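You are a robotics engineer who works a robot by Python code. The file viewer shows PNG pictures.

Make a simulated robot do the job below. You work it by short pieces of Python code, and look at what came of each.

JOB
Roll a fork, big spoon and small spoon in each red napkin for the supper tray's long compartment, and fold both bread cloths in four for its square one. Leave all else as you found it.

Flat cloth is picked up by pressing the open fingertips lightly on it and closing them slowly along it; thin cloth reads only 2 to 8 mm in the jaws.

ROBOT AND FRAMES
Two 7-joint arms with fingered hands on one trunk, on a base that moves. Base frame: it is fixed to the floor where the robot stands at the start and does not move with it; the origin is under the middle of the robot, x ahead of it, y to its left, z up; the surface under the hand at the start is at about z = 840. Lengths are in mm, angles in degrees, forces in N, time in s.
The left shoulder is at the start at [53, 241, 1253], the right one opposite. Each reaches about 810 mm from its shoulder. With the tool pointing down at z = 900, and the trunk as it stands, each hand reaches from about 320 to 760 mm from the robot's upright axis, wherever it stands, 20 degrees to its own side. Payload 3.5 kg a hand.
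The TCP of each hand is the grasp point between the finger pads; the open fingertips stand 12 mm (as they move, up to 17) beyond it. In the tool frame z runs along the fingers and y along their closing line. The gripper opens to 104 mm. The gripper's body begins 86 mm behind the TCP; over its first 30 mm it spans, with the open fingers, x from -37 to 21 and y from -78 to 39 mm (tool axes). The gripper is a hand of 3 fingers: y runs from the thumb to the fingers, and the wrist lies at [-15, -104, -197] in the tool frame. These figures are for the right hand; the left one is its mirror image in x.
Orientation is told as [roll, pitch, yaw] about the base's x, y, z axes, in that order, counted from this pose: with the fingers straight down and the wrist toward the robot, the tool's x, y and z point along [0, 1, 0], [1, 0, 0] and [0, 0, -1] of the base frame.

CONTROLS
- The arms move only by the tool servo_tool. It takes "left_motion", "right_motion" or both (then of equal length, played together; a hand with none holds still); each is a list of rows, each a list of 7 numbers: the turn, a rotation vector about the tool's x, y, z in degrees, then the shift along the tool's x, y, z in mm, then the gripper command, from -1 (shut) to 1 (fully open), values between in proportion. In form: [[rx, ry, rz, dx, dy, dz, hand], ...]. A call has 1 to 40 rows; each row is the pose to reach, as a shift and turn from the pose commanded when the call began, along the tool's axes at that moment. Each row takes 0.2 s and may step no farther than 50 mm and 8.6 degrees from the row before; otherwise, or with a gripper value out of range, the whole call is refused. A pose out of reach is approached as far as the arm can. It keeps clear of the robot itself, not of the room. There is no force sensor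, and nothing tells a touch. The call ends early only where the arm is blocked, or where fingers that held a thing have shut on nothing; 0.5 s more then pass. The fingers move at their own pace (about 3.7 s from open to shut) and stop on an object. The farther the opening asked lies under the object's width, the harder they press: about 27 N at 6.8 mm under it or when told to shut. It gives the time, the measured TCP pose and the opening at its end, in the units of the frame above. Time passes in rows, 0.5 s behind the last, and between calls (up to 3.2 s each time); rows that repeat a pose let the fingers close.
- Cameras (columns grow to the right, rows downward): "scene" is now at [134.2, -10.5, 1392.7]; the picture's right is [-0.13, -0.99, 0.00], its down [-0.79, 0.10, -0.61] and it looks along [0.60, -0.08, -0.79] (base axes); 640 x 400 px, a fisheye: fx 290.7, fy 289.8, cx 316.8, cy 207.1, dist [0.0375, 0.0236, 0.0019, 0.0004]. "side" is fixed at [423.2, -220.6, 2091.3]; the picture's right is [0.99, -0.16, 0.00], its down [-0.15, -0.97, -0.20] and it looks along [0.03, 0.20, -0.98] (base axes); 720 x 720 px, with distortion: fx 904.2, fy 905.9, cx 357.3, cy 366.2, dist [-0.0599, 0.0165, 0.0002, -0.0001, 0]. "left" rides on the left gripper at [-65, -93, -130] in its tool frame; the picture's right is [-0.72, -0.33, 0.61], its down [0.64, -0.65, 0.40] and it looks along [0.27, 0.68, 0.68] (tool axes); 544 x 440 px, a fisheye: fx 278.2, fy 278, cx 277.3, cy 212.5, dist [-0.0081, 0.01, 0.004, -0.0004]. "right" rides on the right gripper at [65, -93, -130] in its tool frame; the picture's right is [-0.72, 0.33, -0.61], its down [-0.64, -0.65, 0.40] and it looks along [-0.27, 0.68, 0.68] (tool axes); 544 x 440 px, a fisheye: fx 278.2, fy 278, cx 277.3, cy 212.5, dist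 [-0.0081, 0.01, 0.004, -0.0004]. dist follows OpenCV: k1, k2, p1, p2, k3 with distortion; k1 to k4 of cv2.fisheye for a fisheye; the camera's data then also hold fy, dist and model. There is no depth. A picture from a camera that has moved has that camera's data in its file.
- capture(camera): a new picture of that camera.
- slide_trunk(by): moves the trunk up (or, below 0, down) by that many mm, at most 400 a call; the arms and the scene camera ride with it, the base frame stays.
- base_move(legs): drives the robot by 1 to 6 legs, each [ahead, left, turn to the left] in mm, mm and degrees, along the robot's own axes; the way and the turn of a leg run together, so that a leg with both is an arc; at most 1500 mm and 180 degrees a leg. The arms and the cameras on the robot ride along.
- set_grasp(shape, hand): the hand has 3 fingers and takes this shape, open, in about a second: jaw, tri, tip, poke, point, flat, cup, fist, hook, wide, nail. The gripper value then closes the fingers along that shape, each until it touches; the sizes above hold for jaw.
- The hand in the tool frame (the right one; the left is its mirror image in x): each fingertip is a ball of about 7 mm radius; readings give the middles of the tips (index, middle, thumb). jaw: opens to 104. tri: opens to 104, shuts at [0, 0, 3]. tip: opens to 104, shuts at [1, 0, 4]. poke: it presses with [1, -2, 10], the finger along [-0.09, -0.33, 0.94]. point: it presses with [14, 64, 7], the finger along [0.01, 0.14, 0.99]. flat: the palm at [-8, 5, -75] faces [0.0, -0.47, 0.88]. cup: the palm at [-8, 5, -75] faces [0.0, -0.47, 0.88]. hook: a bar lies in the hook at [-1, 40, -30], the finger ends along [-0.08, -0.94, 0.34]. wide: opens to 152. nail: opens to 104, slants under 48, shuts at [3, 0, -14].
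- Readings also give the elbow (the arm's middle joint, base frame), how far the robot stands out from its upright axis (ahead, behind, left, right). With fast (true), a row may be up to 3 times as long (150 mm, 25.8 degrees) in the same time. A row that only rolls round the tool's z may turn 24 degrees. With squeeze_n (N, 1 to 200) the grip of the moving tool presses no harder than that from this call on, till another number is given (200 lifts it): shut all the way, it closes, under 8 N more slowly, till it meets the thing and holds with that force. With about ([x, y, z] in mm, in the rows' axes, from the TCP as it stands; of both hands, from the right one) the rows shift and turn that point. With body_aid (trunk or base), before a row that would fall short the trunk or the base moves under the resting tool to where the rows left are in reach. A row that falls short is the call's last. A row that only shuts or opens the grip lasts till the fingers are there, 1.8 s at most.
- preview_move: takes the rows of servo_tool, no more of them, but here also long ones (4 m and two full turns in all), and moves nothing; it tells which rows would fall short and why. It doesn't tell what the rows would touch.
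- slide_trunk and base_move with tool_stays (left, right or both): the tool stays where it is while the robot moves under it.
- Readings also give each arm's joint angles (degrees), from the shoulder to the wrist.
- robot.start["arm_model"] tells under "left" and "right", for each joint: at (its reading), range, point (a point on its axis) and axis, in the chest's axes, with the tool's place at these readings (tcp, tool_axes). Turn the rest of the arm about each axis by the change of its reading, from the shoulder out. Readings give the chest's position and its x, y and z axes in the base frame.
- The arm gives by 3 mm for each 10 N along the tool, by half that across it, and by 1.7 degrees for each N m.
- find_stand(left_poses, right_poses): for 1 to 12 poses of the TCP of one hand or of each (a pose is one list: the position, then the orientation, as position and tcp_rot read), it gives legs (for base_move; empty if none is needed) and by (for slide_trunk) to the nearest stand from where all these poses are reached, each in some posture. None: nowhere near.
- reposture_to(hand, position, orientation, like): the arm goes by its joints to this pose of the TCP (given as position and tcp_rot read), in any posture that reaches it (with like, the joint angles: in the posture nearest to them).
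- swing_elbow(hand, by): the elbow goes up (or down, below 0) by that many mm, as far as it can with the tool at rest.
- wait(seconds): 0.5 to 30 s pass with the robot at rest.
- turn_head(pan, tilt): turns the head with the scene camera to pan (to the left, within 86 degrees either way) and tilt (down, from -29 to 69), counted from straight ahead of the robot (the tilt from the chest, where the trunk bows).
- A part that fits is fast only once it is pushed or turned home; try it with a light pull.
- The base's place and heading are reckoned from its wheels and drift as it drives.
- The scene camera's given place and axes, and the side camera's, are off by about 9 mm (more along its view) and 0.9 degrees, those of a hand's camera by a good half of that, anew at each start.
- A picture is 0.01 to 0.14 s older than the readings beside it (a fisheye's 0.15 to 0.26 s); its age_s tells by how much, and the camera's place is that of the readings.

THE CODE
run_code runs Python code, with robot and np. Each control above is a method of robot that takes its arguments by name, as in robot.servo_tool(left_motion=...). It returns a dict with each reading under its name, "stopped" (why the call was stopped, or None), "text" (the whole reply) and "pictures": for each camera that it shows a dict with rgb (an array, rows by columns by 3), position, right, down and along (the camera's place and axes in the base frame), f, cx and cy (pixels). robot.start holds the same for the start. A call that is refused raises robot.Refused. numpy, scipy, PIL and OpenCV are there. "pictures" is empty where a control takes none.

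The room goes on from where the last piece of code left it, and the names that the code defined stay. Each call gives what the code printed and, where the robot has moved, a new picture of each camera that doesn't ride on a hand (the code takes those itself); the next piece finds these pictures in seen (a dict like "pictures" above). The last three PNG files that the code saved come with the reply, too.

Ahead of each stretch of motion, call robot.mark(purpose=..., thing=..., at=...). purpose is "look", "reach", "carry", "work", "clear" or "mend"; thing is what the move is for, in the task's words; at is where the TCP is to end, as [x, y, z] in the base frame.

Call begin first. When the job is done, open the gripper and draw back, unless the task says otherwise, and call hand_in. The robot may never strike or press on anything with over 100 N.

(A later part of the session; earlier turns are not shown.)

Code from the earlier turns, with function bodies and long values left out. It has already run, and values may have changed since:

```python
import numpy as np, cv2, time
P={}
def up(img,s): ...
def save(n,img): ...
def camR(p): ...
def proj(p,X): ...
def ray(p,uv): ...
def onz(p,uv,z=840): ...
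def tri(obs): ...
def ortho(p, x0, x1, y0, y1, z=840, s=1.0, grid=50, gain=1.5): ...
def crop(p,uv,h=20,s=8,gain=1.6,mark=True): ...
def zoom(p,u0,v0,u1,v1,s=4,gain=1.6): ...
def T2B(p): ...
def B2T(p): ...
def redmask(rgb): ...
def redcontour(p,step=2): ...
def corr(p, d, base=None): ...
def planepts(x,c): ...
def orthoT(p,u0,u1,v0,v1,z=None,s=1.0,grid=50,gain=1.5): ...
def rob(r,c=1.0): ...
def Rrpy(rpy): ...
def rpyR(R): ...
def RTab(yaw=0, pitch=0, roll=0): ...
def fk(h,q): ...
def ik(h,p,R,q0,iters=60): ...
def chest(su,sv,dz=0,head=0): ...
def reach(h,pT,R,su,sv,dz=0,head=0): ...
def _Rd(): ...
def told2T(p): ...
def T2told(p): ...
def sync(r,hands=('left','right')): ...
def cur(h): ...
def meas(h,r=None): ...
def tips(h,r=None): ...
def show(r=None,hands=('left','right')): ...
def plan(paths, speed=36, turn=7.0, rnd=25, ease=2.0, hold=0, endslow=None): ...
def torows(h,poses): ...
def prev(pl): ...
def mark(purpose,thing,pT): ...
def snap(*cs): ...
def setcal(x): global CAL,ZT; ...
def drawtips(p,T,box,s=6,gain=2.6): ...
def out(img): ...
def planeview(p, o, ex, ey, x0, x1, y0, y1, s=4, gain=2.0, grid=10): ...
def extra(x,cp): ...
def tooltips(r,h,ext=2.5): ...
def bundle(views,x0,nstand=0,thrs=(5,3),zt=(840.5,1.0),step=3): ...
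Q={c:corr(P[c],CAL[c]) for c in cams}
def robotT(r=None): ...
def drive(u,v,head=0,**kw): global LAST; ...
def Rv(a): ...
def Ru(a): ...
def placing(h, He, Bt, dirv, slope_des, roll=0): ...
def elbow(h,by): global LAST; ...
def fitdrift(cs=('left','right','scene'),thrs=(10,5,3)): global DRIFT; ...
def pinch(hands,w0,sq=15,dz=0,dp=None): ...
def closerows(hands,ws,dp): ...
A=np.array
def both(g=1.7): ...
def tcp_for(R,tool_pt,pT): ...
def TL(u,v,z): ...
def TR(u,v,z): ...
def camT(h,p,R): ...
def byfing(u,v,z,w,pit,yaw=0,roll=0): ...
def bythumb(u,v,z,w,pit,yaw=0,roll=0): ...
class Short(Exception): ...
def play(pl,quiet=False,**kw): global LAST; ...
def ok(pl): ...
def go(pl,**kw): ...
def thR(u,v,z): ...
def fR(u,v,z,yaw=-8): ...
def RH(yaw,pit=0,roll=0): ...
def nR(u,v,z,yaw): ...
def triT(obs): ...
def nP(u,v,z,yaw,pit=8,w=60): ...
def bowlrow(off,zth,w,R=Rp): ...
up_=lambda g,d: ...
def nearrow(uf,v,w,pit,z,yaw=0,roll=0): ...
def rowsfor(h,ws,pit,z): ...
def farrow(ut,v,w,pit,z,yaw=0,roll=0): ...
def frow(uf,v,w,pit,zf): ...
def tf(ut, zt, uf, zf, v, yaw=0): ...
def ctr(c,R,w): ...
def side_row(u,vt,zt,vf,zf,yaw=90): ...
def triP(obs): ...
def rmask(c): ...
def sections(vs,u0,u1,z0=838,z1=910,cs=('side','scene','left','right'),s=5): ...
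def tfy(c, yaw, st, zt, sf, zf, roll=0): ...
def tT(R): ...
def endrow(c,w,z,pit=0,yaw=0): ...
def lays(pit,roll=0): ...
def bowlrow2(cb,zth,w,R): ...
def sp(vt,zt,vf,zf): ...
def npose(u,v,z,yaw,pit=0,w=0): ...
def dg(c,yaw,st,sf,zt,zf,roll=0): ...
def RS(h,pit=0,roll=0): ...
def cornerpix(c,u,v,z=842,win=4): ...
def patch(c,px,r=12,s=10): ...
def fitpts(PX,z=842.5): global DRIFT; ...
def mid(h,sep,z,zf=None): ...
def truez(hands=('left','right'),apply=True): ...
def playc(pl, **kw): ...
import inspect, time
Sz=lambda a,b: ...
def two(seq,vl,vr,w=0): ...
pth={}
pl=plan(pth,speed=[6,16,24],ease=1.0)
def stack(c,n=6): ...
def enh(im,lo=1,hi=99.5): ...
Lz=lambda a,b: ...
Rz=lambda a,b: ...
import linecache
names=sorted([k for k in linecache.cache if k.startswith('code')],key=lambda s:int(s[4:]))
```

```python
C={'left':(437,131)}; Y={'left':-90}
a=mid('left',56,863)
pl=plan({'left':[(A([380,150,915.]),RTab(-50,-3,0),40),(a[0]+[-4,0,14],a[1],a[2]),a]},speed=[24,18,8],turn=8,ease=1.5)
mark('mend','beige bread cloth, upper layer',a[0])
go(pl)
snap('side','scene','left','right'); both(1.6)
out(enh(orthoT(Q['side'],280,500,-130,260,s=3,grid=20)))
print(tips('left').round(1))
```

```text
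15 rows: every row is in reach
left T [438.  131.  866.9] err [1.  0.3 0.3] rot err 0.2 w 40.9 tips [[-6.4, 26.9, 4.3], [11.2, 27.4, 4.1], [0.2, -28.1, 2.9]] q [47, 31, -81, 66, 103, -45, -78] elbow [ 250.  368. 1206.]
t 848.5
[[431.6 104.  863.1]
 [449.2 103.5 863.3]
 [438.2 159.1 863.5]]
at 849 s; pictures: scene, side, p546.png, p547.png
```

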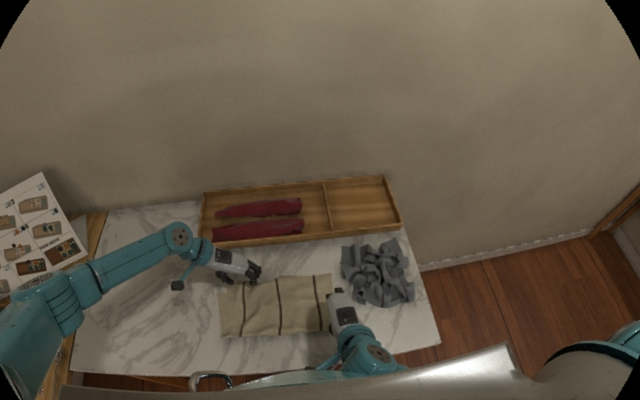

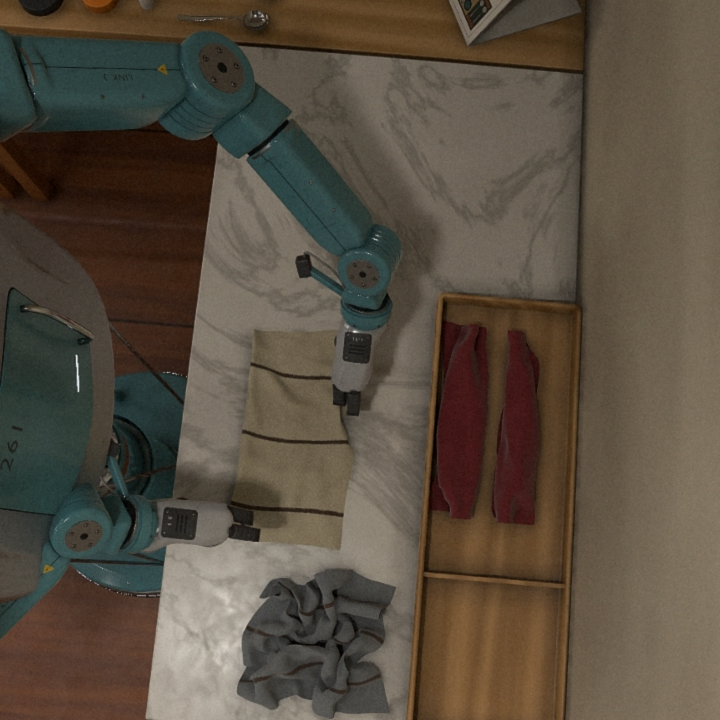

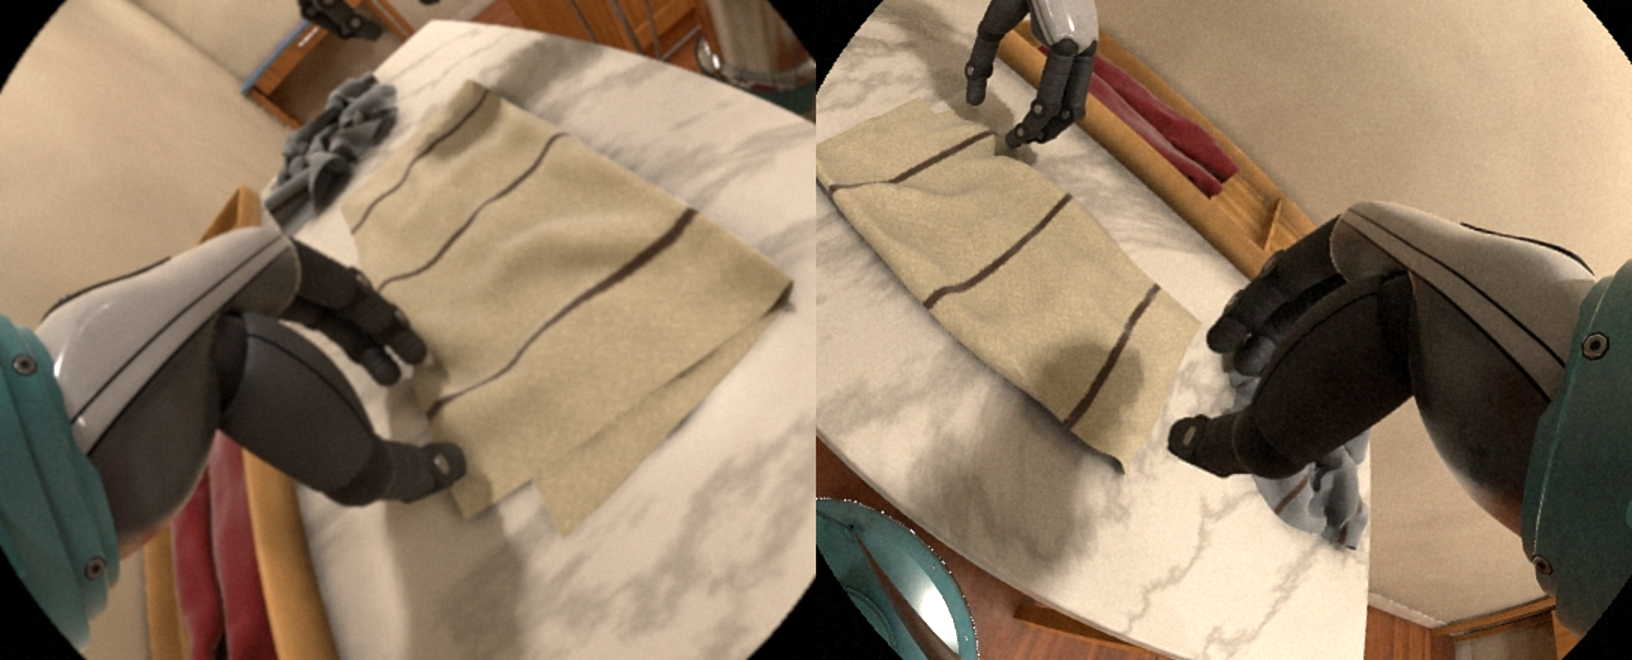

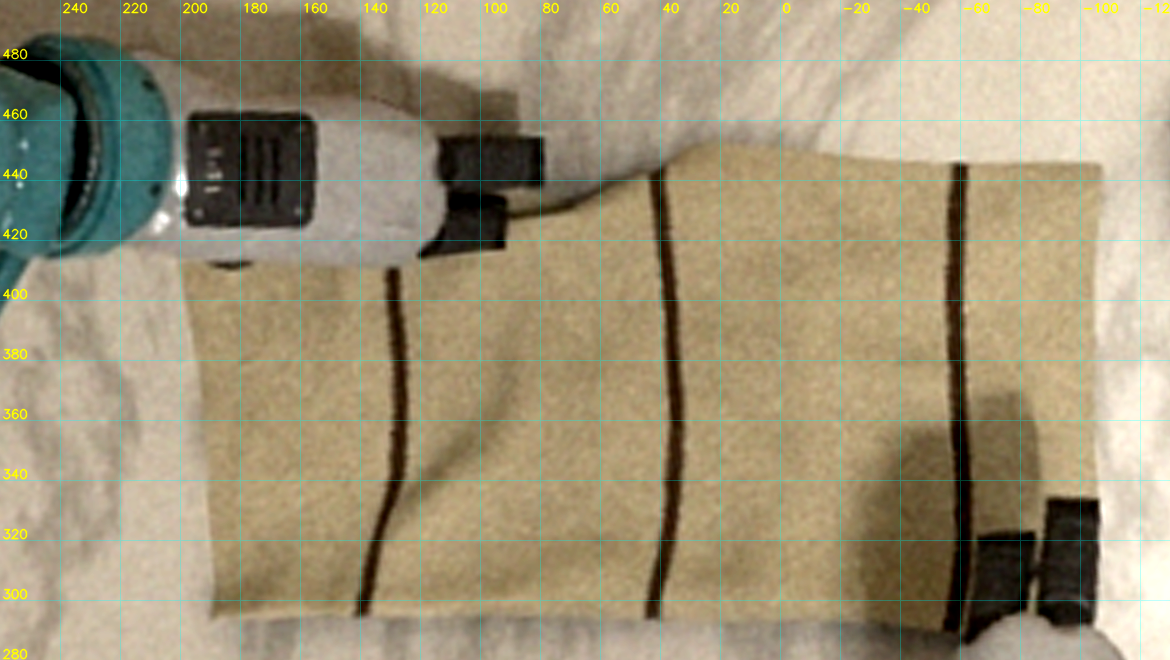

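```python
C={'left':(432,131)}
dn=dg(C['left'],-90,-28,28,847.3,846.6)
pl=plan({'left':[dg(C['left'],-90,-28,28,853,853),dn]},speed=[7,3.5],ease=0.8)
ks=(1,1,2,2,3,3,4,4,5,5,6,7,8,9)
pl['left']+=[dg(C['left'],-90,-28+3.6*k,28,847.3,846.6) for k in ks]
playc(pl,squeeze_n=27)
print(tips('left').round(1))
snap('side','scene','left','right'); both(1.6)
```

```text
left T [433.  114.7 852.2] err [1.  0.2 1.7] rot err 0.3 w 8.4 tips [[-6.2, 11.1, 3.6], [11.1, 6.8, 1.6], [-0.5, -3.6, 0.1]] q [46, 28, -82, 63, 101, -43, -77] elbow [ 251.  354. 1197.]
t 852.8
[[426.8 103.6 848.6]
 [444.1 107.9 850.7]
 [432.5 118.3 852.1]]
at 853 s; pictures: scene, side, p548.png
```

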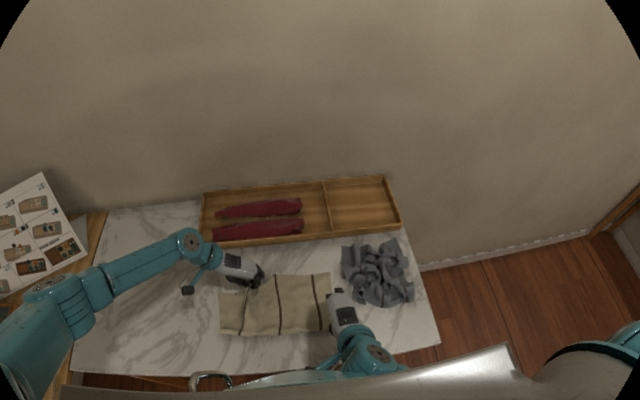

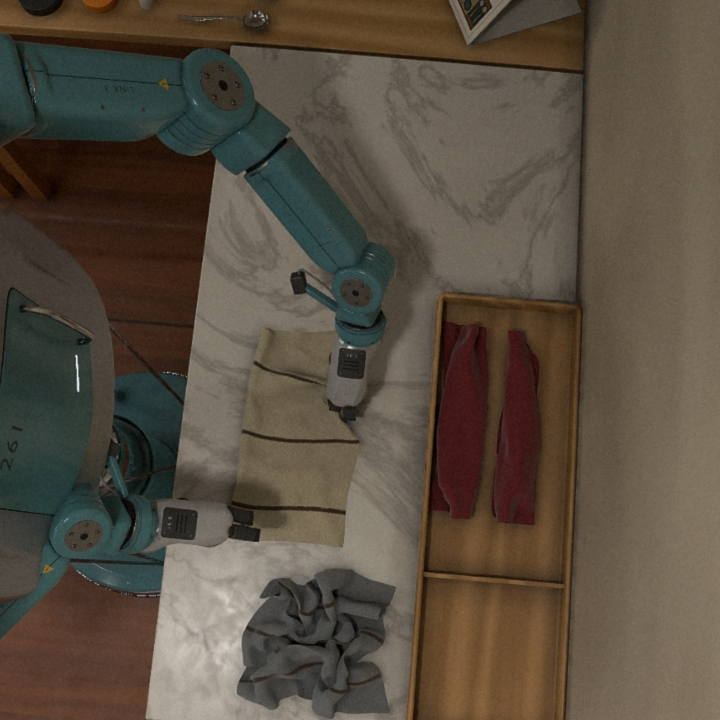

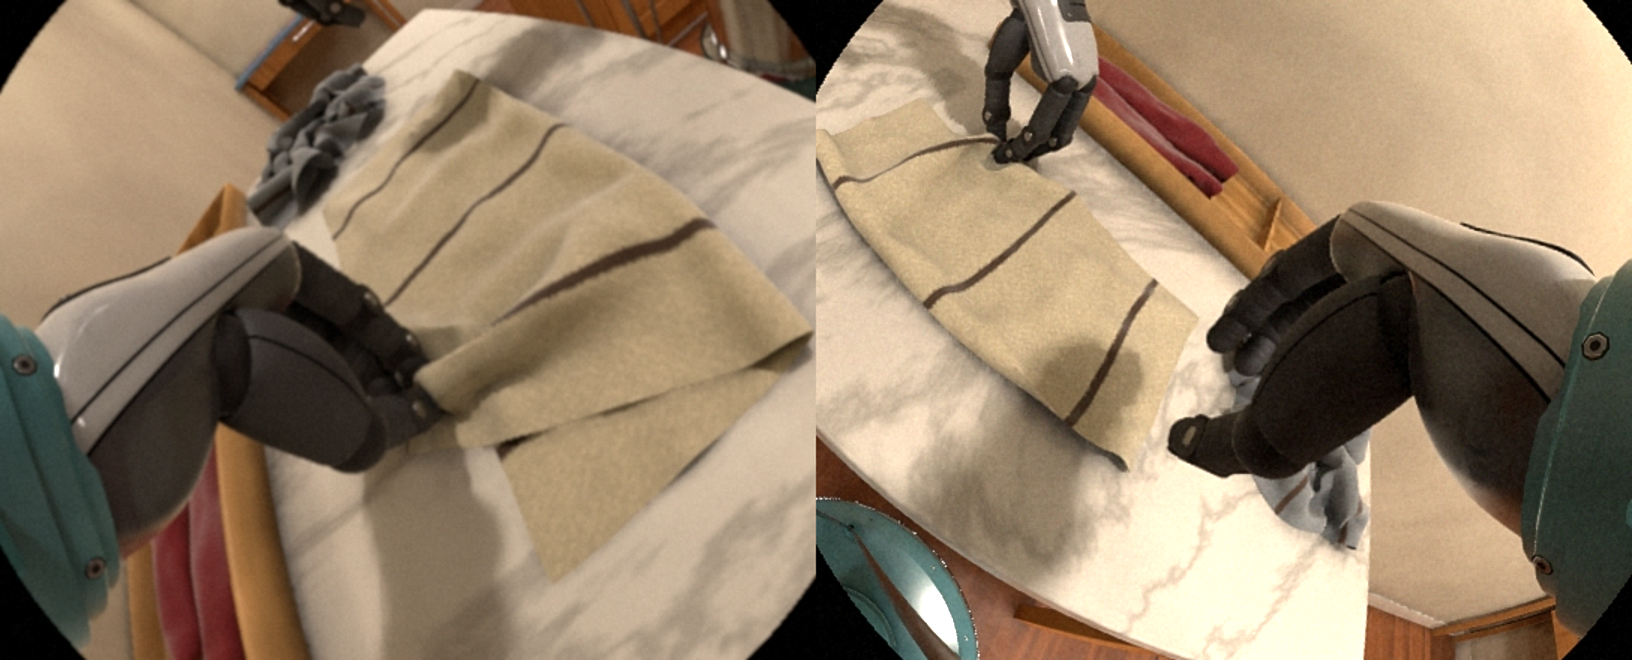

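```python
p,R,_=cur('left')
pl={'left':[(p+[0,-2,0.5],R,0)]*3}
playc(pl,squeeze_n=27)
pl=plan({'left':[(A([424,116,872.]),RS('left'),0),(A([400,128,918.]),RS('left',0,0),0)]},speed=[8,14],ease=1.5); go(pl)
snap('side','scene','left','right'); both(1.6)
out(enh(orthoT(Q['side'],270,500,-130,260,s=3,grid=20)))
```

```text
left T [432.4 112.8 851.7] err [0.4 0.2 0.7] rot err 0.3 w 2.8 tips [[-6.1, 7.0, 3.5], [10.7, 5.2, 2.0], [1.0, -4.8, 1.2]] q [46, 28, -82, 64, 100, -43, -77] elbow [ 252.  353. 1197.]
t 854.7
9 rows: every row is in reach
left T [400.3 128.4 918.6] err [0.3 0.4 0.6] rot err 0.2 w 1.9 tips [[-5.0, 8.5, 2.5], [10.7, 5.2, 2.0], [1.4, -3.6, 1.0]] q [52, 41, -86, 88, 93, -42, -59] elbow [ 241.  415. 1237.]
t 857.0
at 857 s; pictures: scene, side, p549.png, p550.png
```

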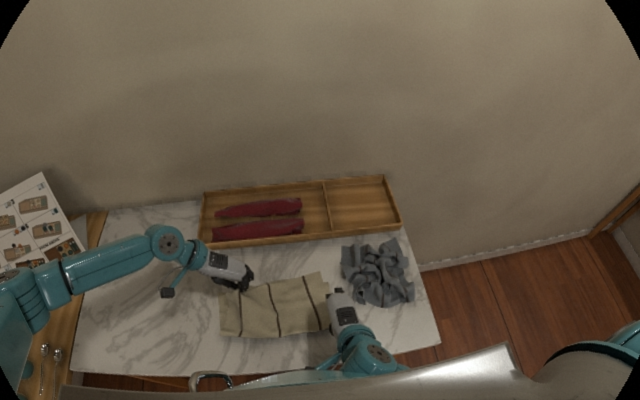

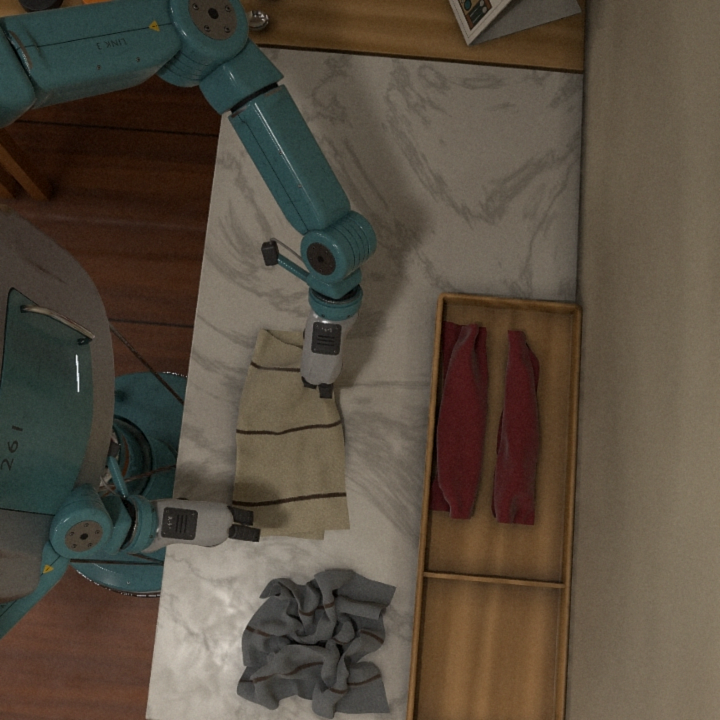

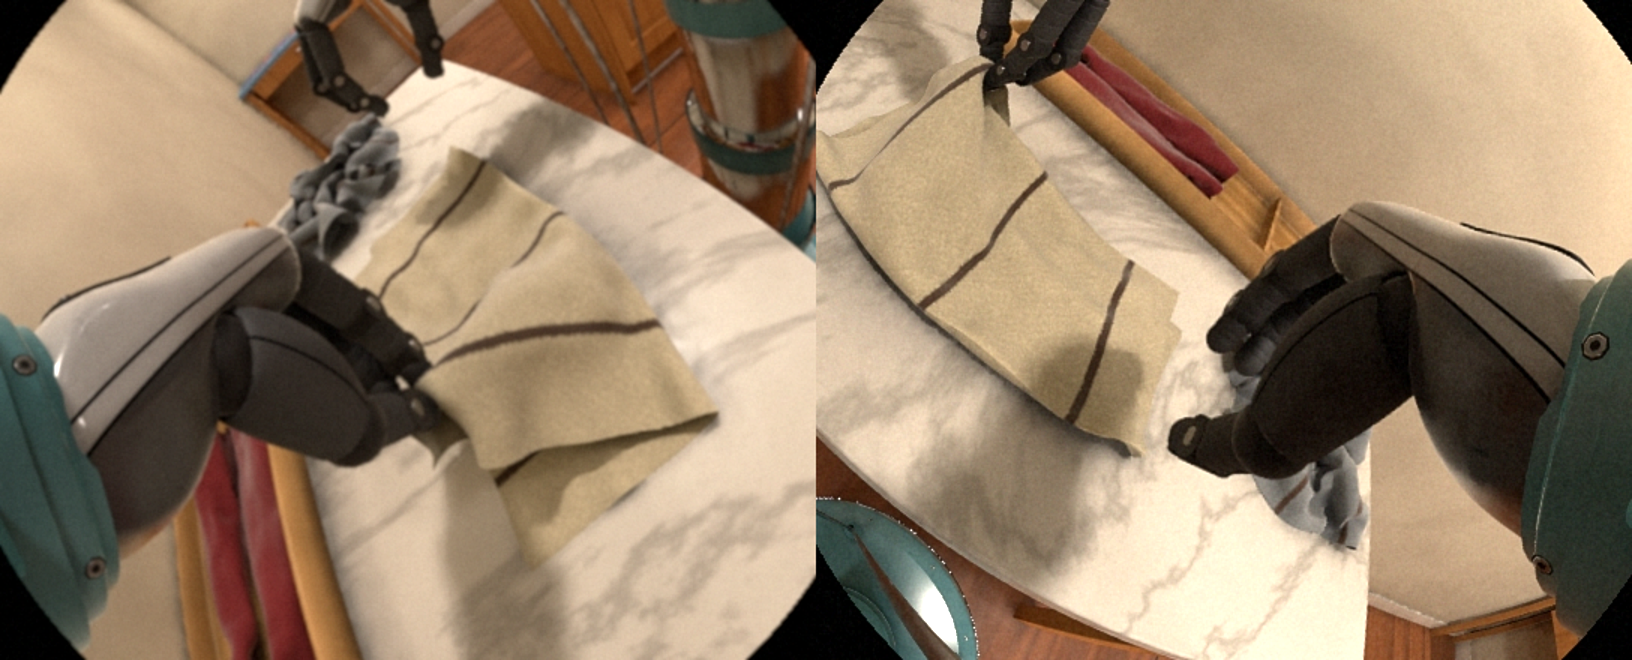

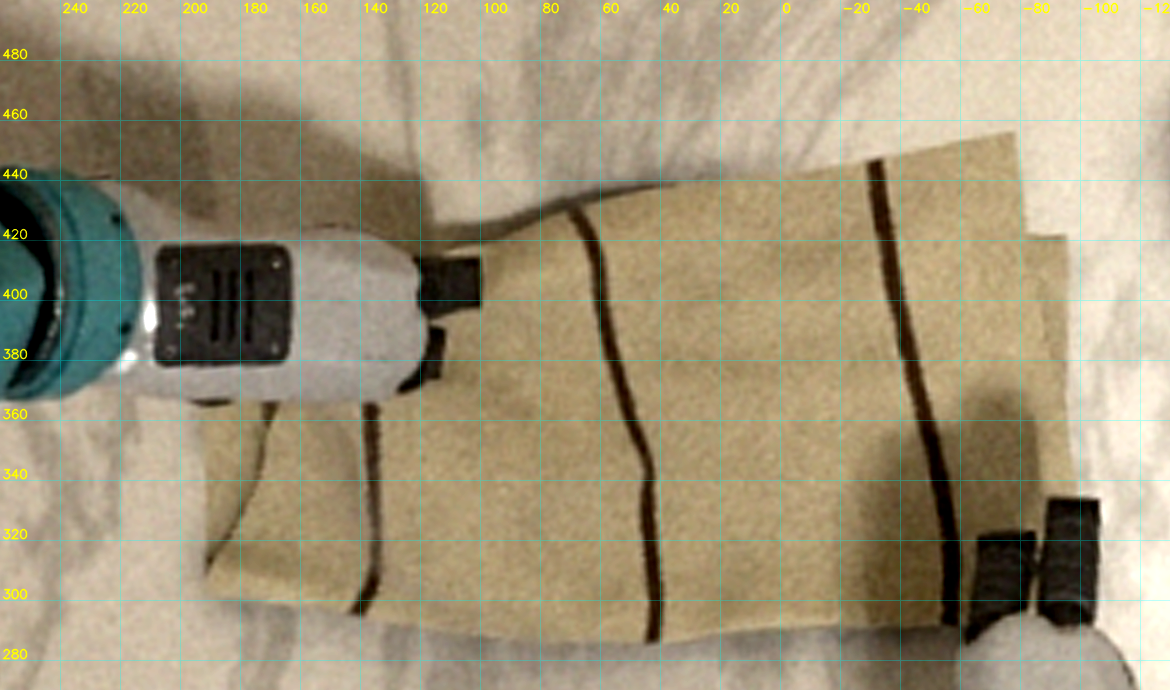

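```python
C={'right':(436,-41)}; Y={'right':90}
a=mid('right',56,863)
pl=plan({'right':[(A([380,-62,915.]),RTab(50,-3,0),40),(a[0]+[-4,0,14],a[1],a[2]),a]},speed=[24,18,8],turn=8,ease=1.5)
mark('mend','beige bread cloth, upper layer',a[0])
go(pl)
snap('side','scene','left','right'); both(1.6)
print(tips('right').round(1))
out(enh(orthoT(Q['right'],340,500,-130,60,s=4,grid=20,z=843)))
```

```text
15 rows: every row is in reach
right T [436.4 -41.3 867.7] err [ 0.4 -0.6  1.1] rot err 0.3 w 40.9 tips [[5.6, 28.4, 4.1], [-11.7, 27.2, 4.4], [-0.9, -28.0, 2.7]] q [43, 20, -73, 64, 85, -46, -64] elbow [ 261. -319. 1179.]
t 860.3
[[430.9 -12.8 864.2]
 [448.2 -14.1 863.8]
 [437.1 -69.3 864.5]]
at 860 s; pictures: scene, side, p551.png, p552.png
```

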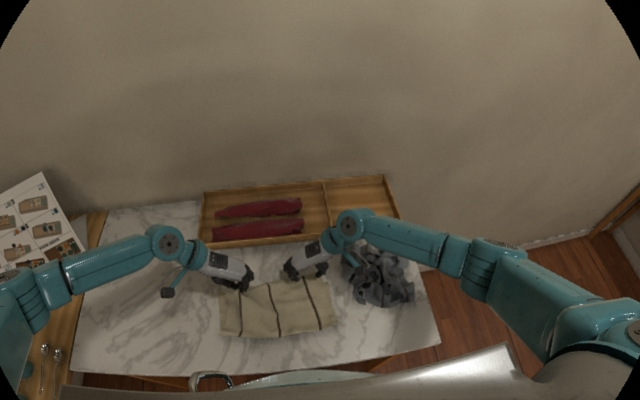

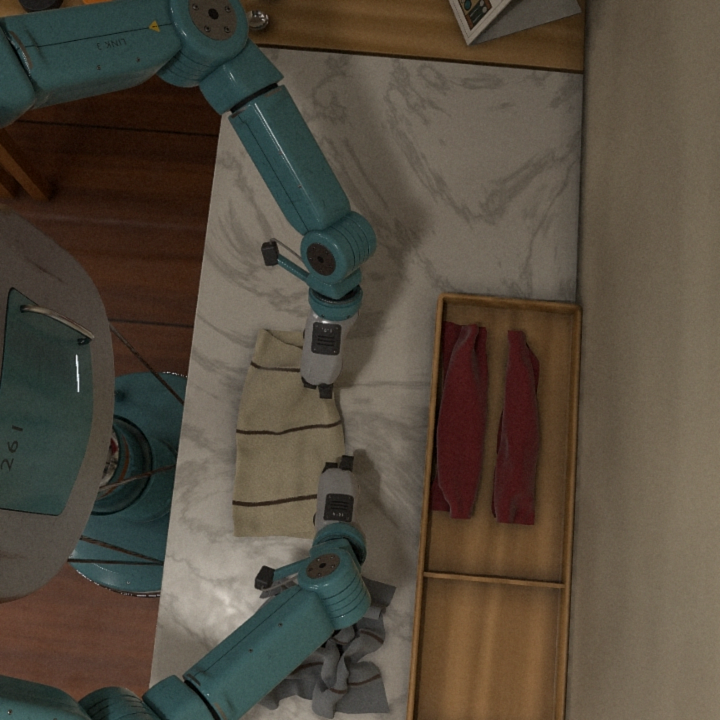

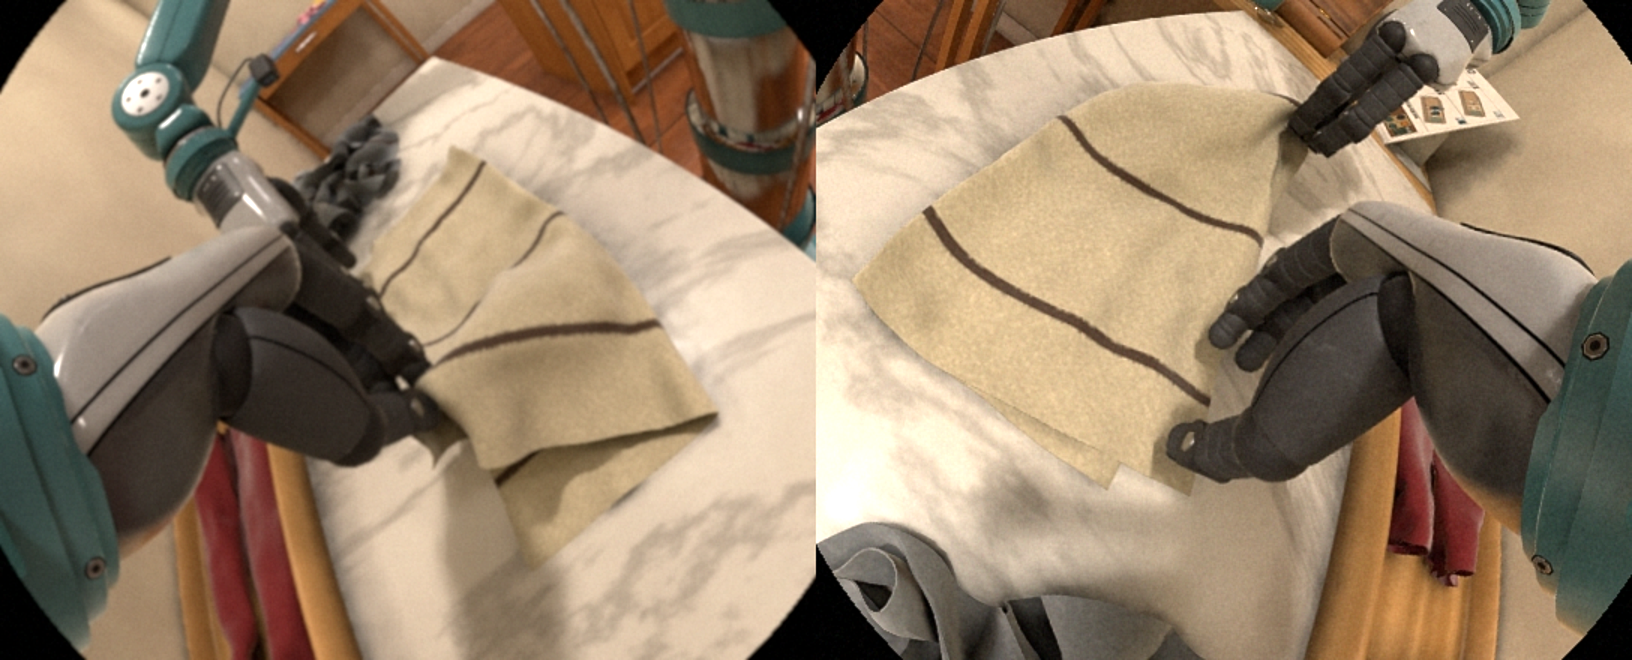

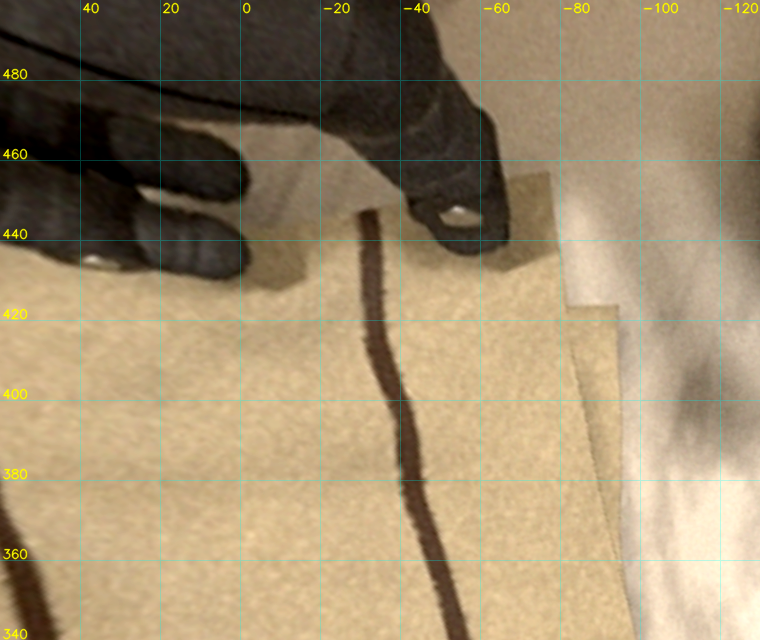

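```python
truez(('right',))
c=(435,-41); yw=97
pl=plan({'right':[dg(c,yw,-28,28,853,853),dg(c,yw,-28,28,847.1,846.4)]},speed=[7,3.5],ease=0.8)
ks=(1,1,2,2,3,3,4,4,5,5,6,7,8,9)
pl['right']+=[dg(c,yw,-28+3.6*k,28,847.1,846.4) for k in ks]
playc(pl,squeeze_n=27)
print(tips('right').round(1))
snap('side','scene','left','right'); both(1.6)
```

```text
right true-mine [0.9  1.22 0.53]
right T [433.1 -25.1 851.4] err [ 0.1 -0.5  1.1] rot err 0.1 w 7.8 tips [[5.9, 8.8, 3.0], [-11.3, 6.5, 1.6], [1.1, -4.6, 0.3]] q [44, 13, -75, 54, 90, -49, -75] elbow [ 270. -285. 1178.]
t 864.6
[[426.2 -17.1 848.5]
 [443.5 -17.3 849.8]
 [432.6 -29.8 851.1]]
at 865 s; pictures: scene, side, p553.png
```

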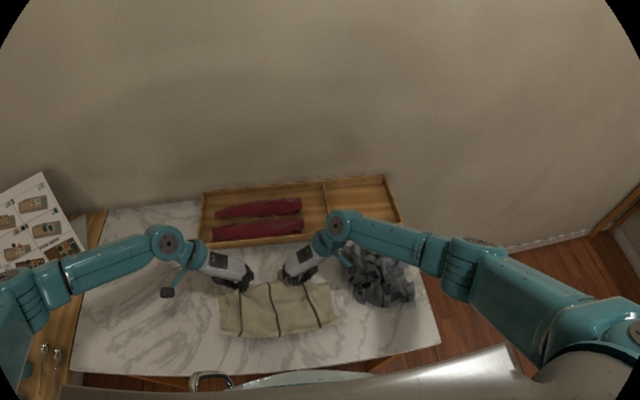

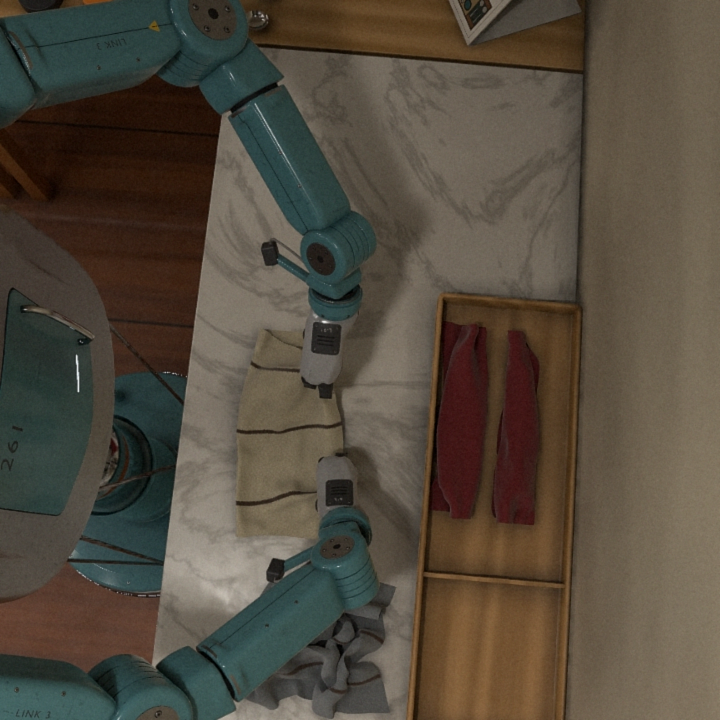

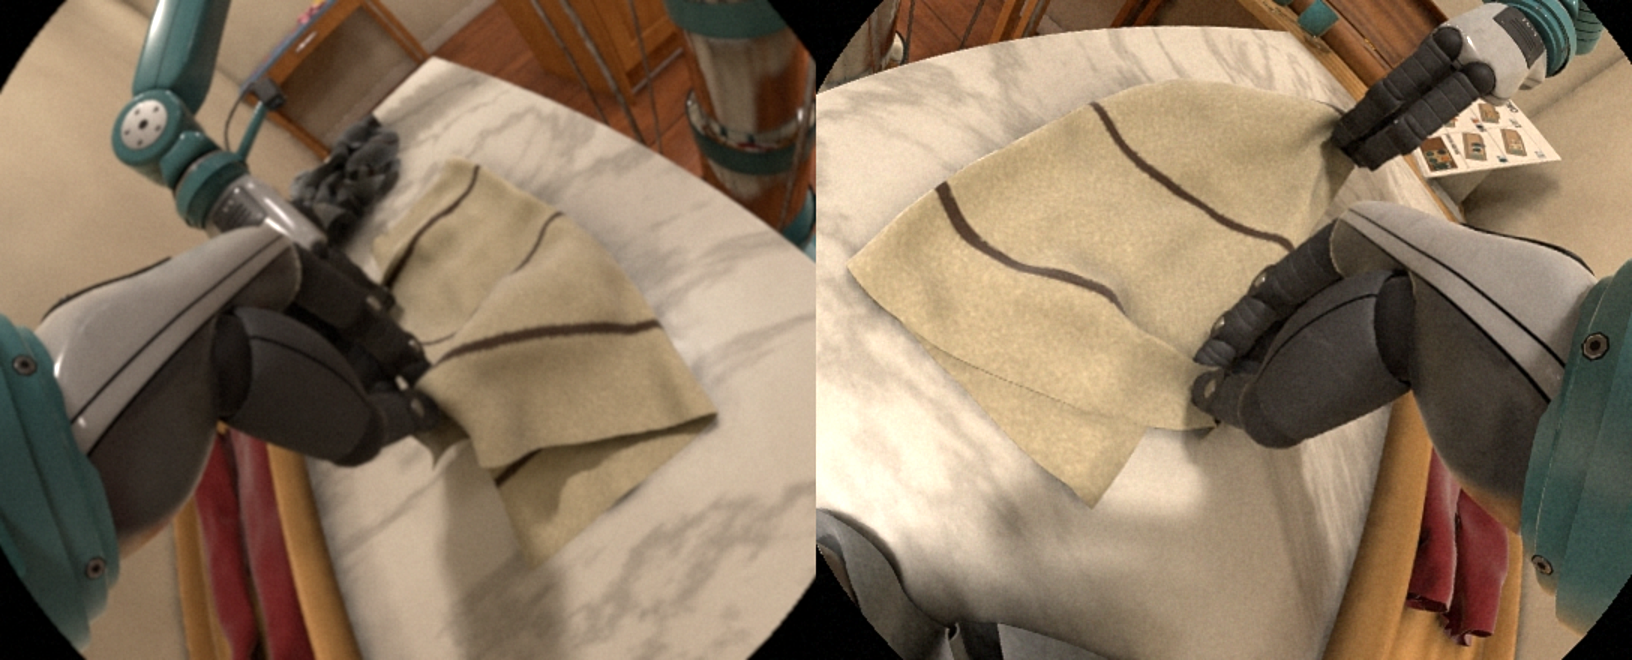

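```python
p,R,_=cur('right')
playc({'right':[(p+[-0.3,2,0.5],R,0)]*3},squeeze_n=27)
mark('mend','beige bread cloth, upper layer',(409,-33,862))
pl=plan({'left':[(A([392,128,920.]),RS('left'),0),(A([368,128,925.]),RS('left'),0),(A([392,129,895.]),RS('left'),0),(A([404,129,866.]),RS('left'),0)],
         'right':[(A([420,-26,876.]),RH(95),0),(A([372,-31,925.]),RS('right'),0),(A([396,-32,895.]),RS('right'),0),(A([409,-32,866.]),RS('right'),0)]},speed=[9,16,14,10],ease=1.5); go(pl)
snap('side','scene','left','right'); both(1.6)
out(np.concatenate([enh(orthoT(Q['left'],260,480,60,240,s=3.5,grid=20,z=843)),enh(orthoT(Q['right'],260,480,-130,50,s=3.5,grid=20,z=843))],1))
```

```text
right T [433.2 -23.4 851.4] err [ 0.5 -0.7  0.6] rot err 0.1 w 2.8 tips [[3.1, 7.7, 2.6], [-11.1, 5.7, 2.1], [-2.3, -3.6, 0.8]] q [44, 13, -75, 54, 90, -49, -75] elbow [ 270. -284. 1178.]
t 866.2
15 rows: every row is in reach
left T [404.2 129.1 866.1] err [0.2 0.1 0.1] rot err 0.4 w 1.9 tips [[-5.0, 8.5, 2.5], [10.7, 5.2, 2.0], [1.4, -3.6, 1.0]] q [47, 36, -86, 76, 97, -39, -69] elbow [ 240.  390. 1211.]
right T [409.5 -32.9 865.9] err [ 0.5 -0.9 -0.1] rot err 0.2 w 2.5 tips [[3.4, 8.0, 2.7], [-11.1, 5.7, 2.1], [-2.3, -3.6, 0.8]] q [42, 22, -78, 72, 79, -43, -54] elbow [ 256. -330. 1177.]
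t 869.7
at 870 s; pictures: scene, side, p554.png, p555.png
```

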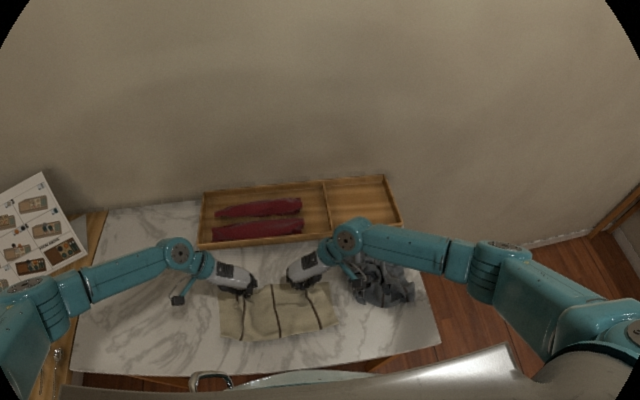

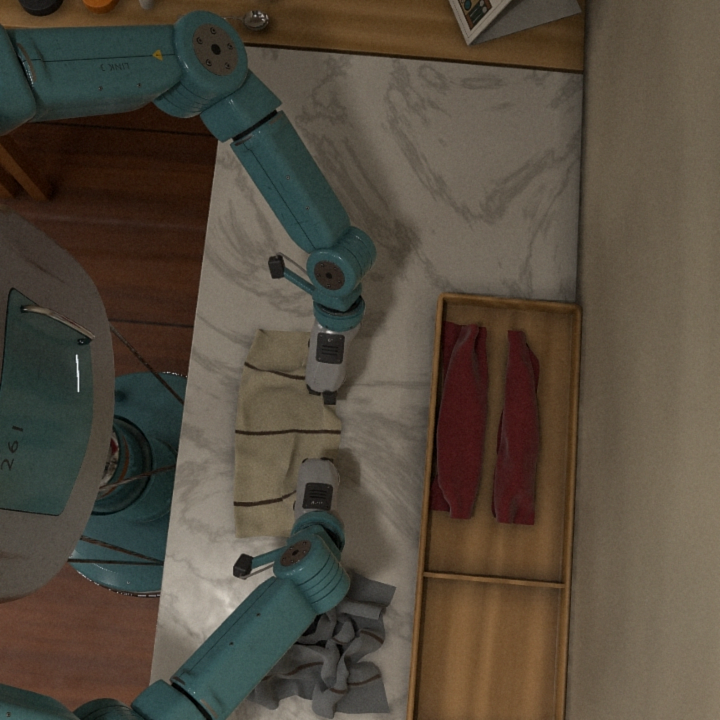

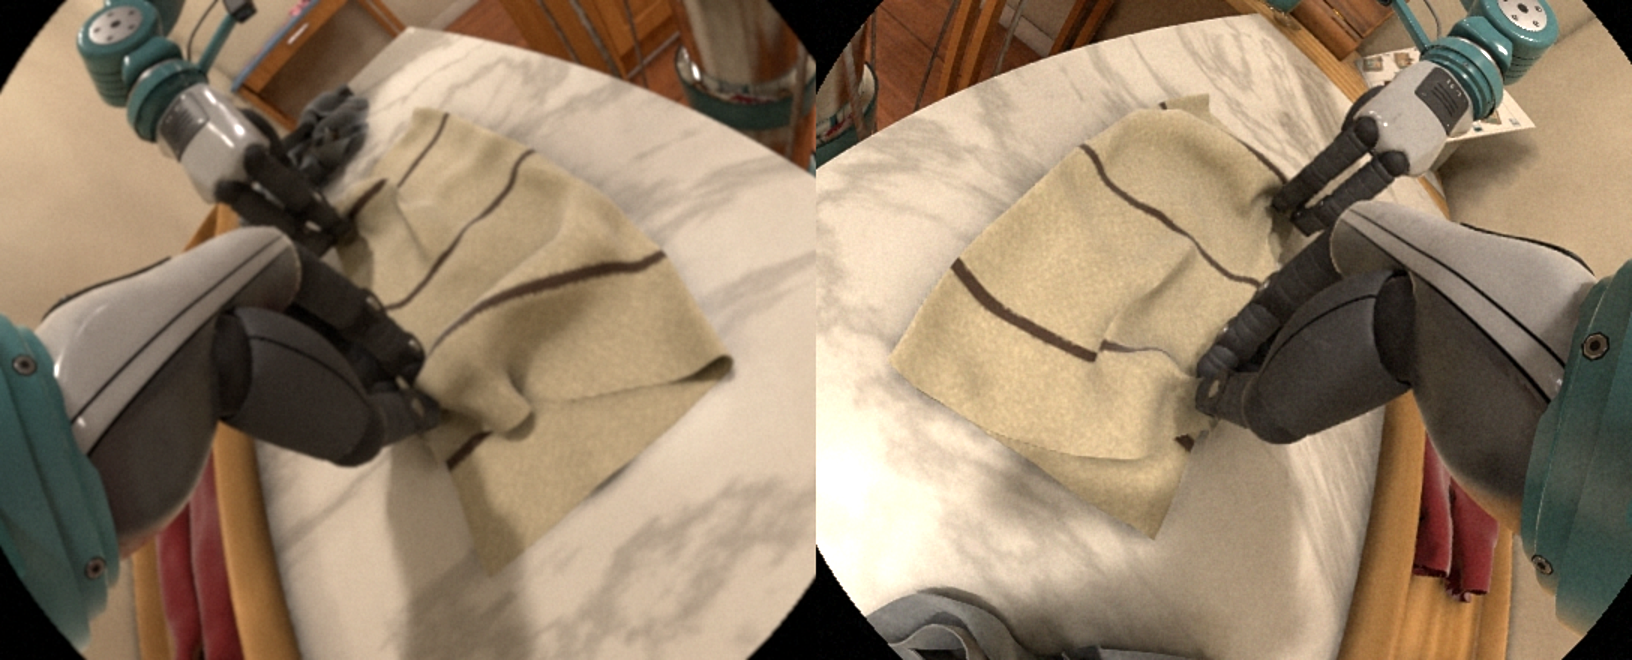

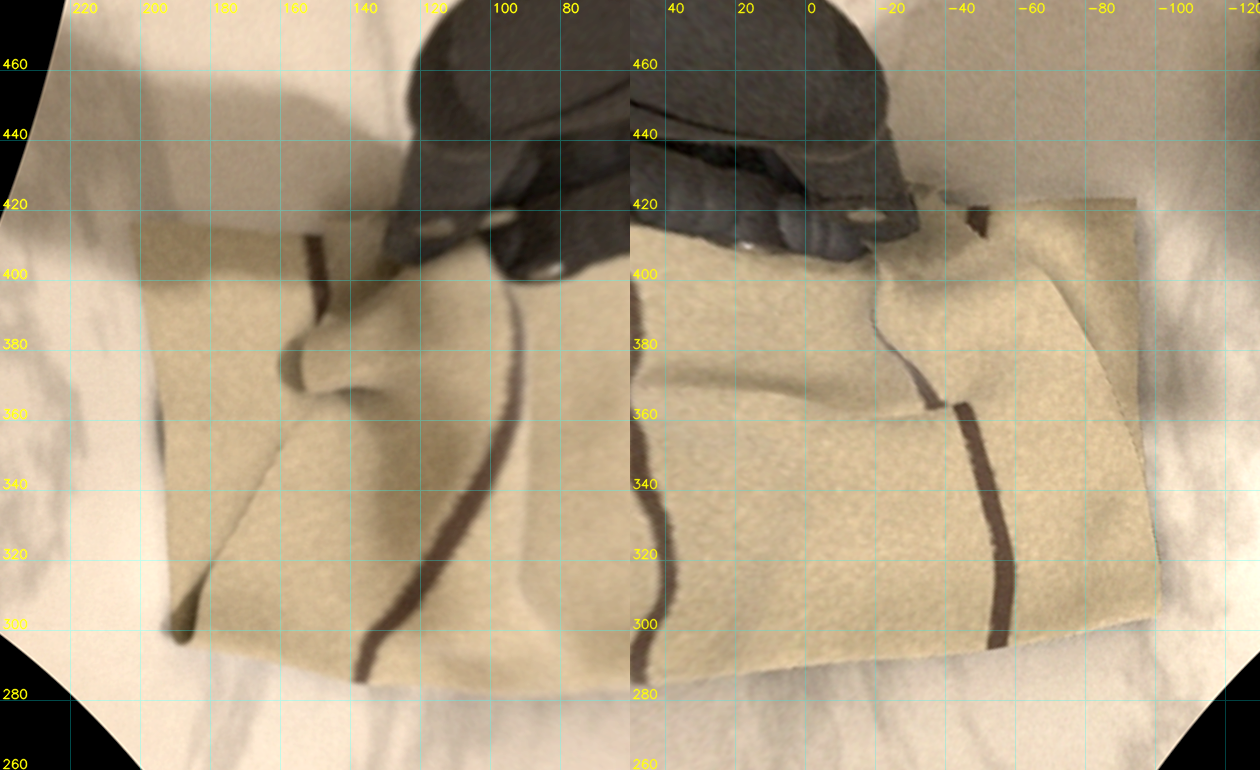

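```python
cl=(405,122); cr=(410,-25)
pl=plan({'left':[dg(cl,-90,-14.6,0,849.8,849.6)],'right':[dg(cr,90,-14.6,0,849.8,849.6)]},speed=5,ease=0.8)
for k in (1,2,3,4,5,6,7,8,9,10,10):
    pl['left'].append(dg(cl,-90,-16-4.4*k,0,849.2,849.6)); pl['right'].append(dg(cr,90,-16-4.4*k,0,849.2,849.6))
playc(pl)
print(tips('left').round(1),tips('right').round(1))
snap('side','scene','left','right'); both(1.6)
out(np.concatenate([enh(orthoT(Q['left'],260,480,60,240,s=3.5,grid=20,z=843)),enh(orthoT(Q['right'],260,480,-130,50,s=3.5,grid=20,z=843))],1))
```

```text
left T [405.7 151.8 853.6] err [ 0.7 -0.   0.6] rot err 0.1 w 45.6 tips [[-5.7, 27.7, 4.3], [10.7, 28.4, 4.1], [-1.0, -34.4, 2.9]] q [44, 36, -82, 72, 103, -42, -79] elbow [ 230.  394. 1204.]
right T [410.2 -55.3 853.5] err [ 0.2 -0.6  0.5] rot err 0.2 w 43.1 tips [[6.1, 25.9, 2.2], [-10.6, 27.9, 2.4], [0.8, -28.6, 2.8]] q [40, 24, -75, 70, 85, -43, -63] elbow [ 246. -339. 1173.]
t 873.2
[[400.  124.  849.9]
 [416.4 123.3 850.1]
 [404.7 186.1 849.9]] [[404.1 -29.4 851.9]
 [420.8 -27.4 851.8]
 [409.3 -83.9 850. ]]
at 873 s; pictures: scene, side, p556.png, p557.png
```

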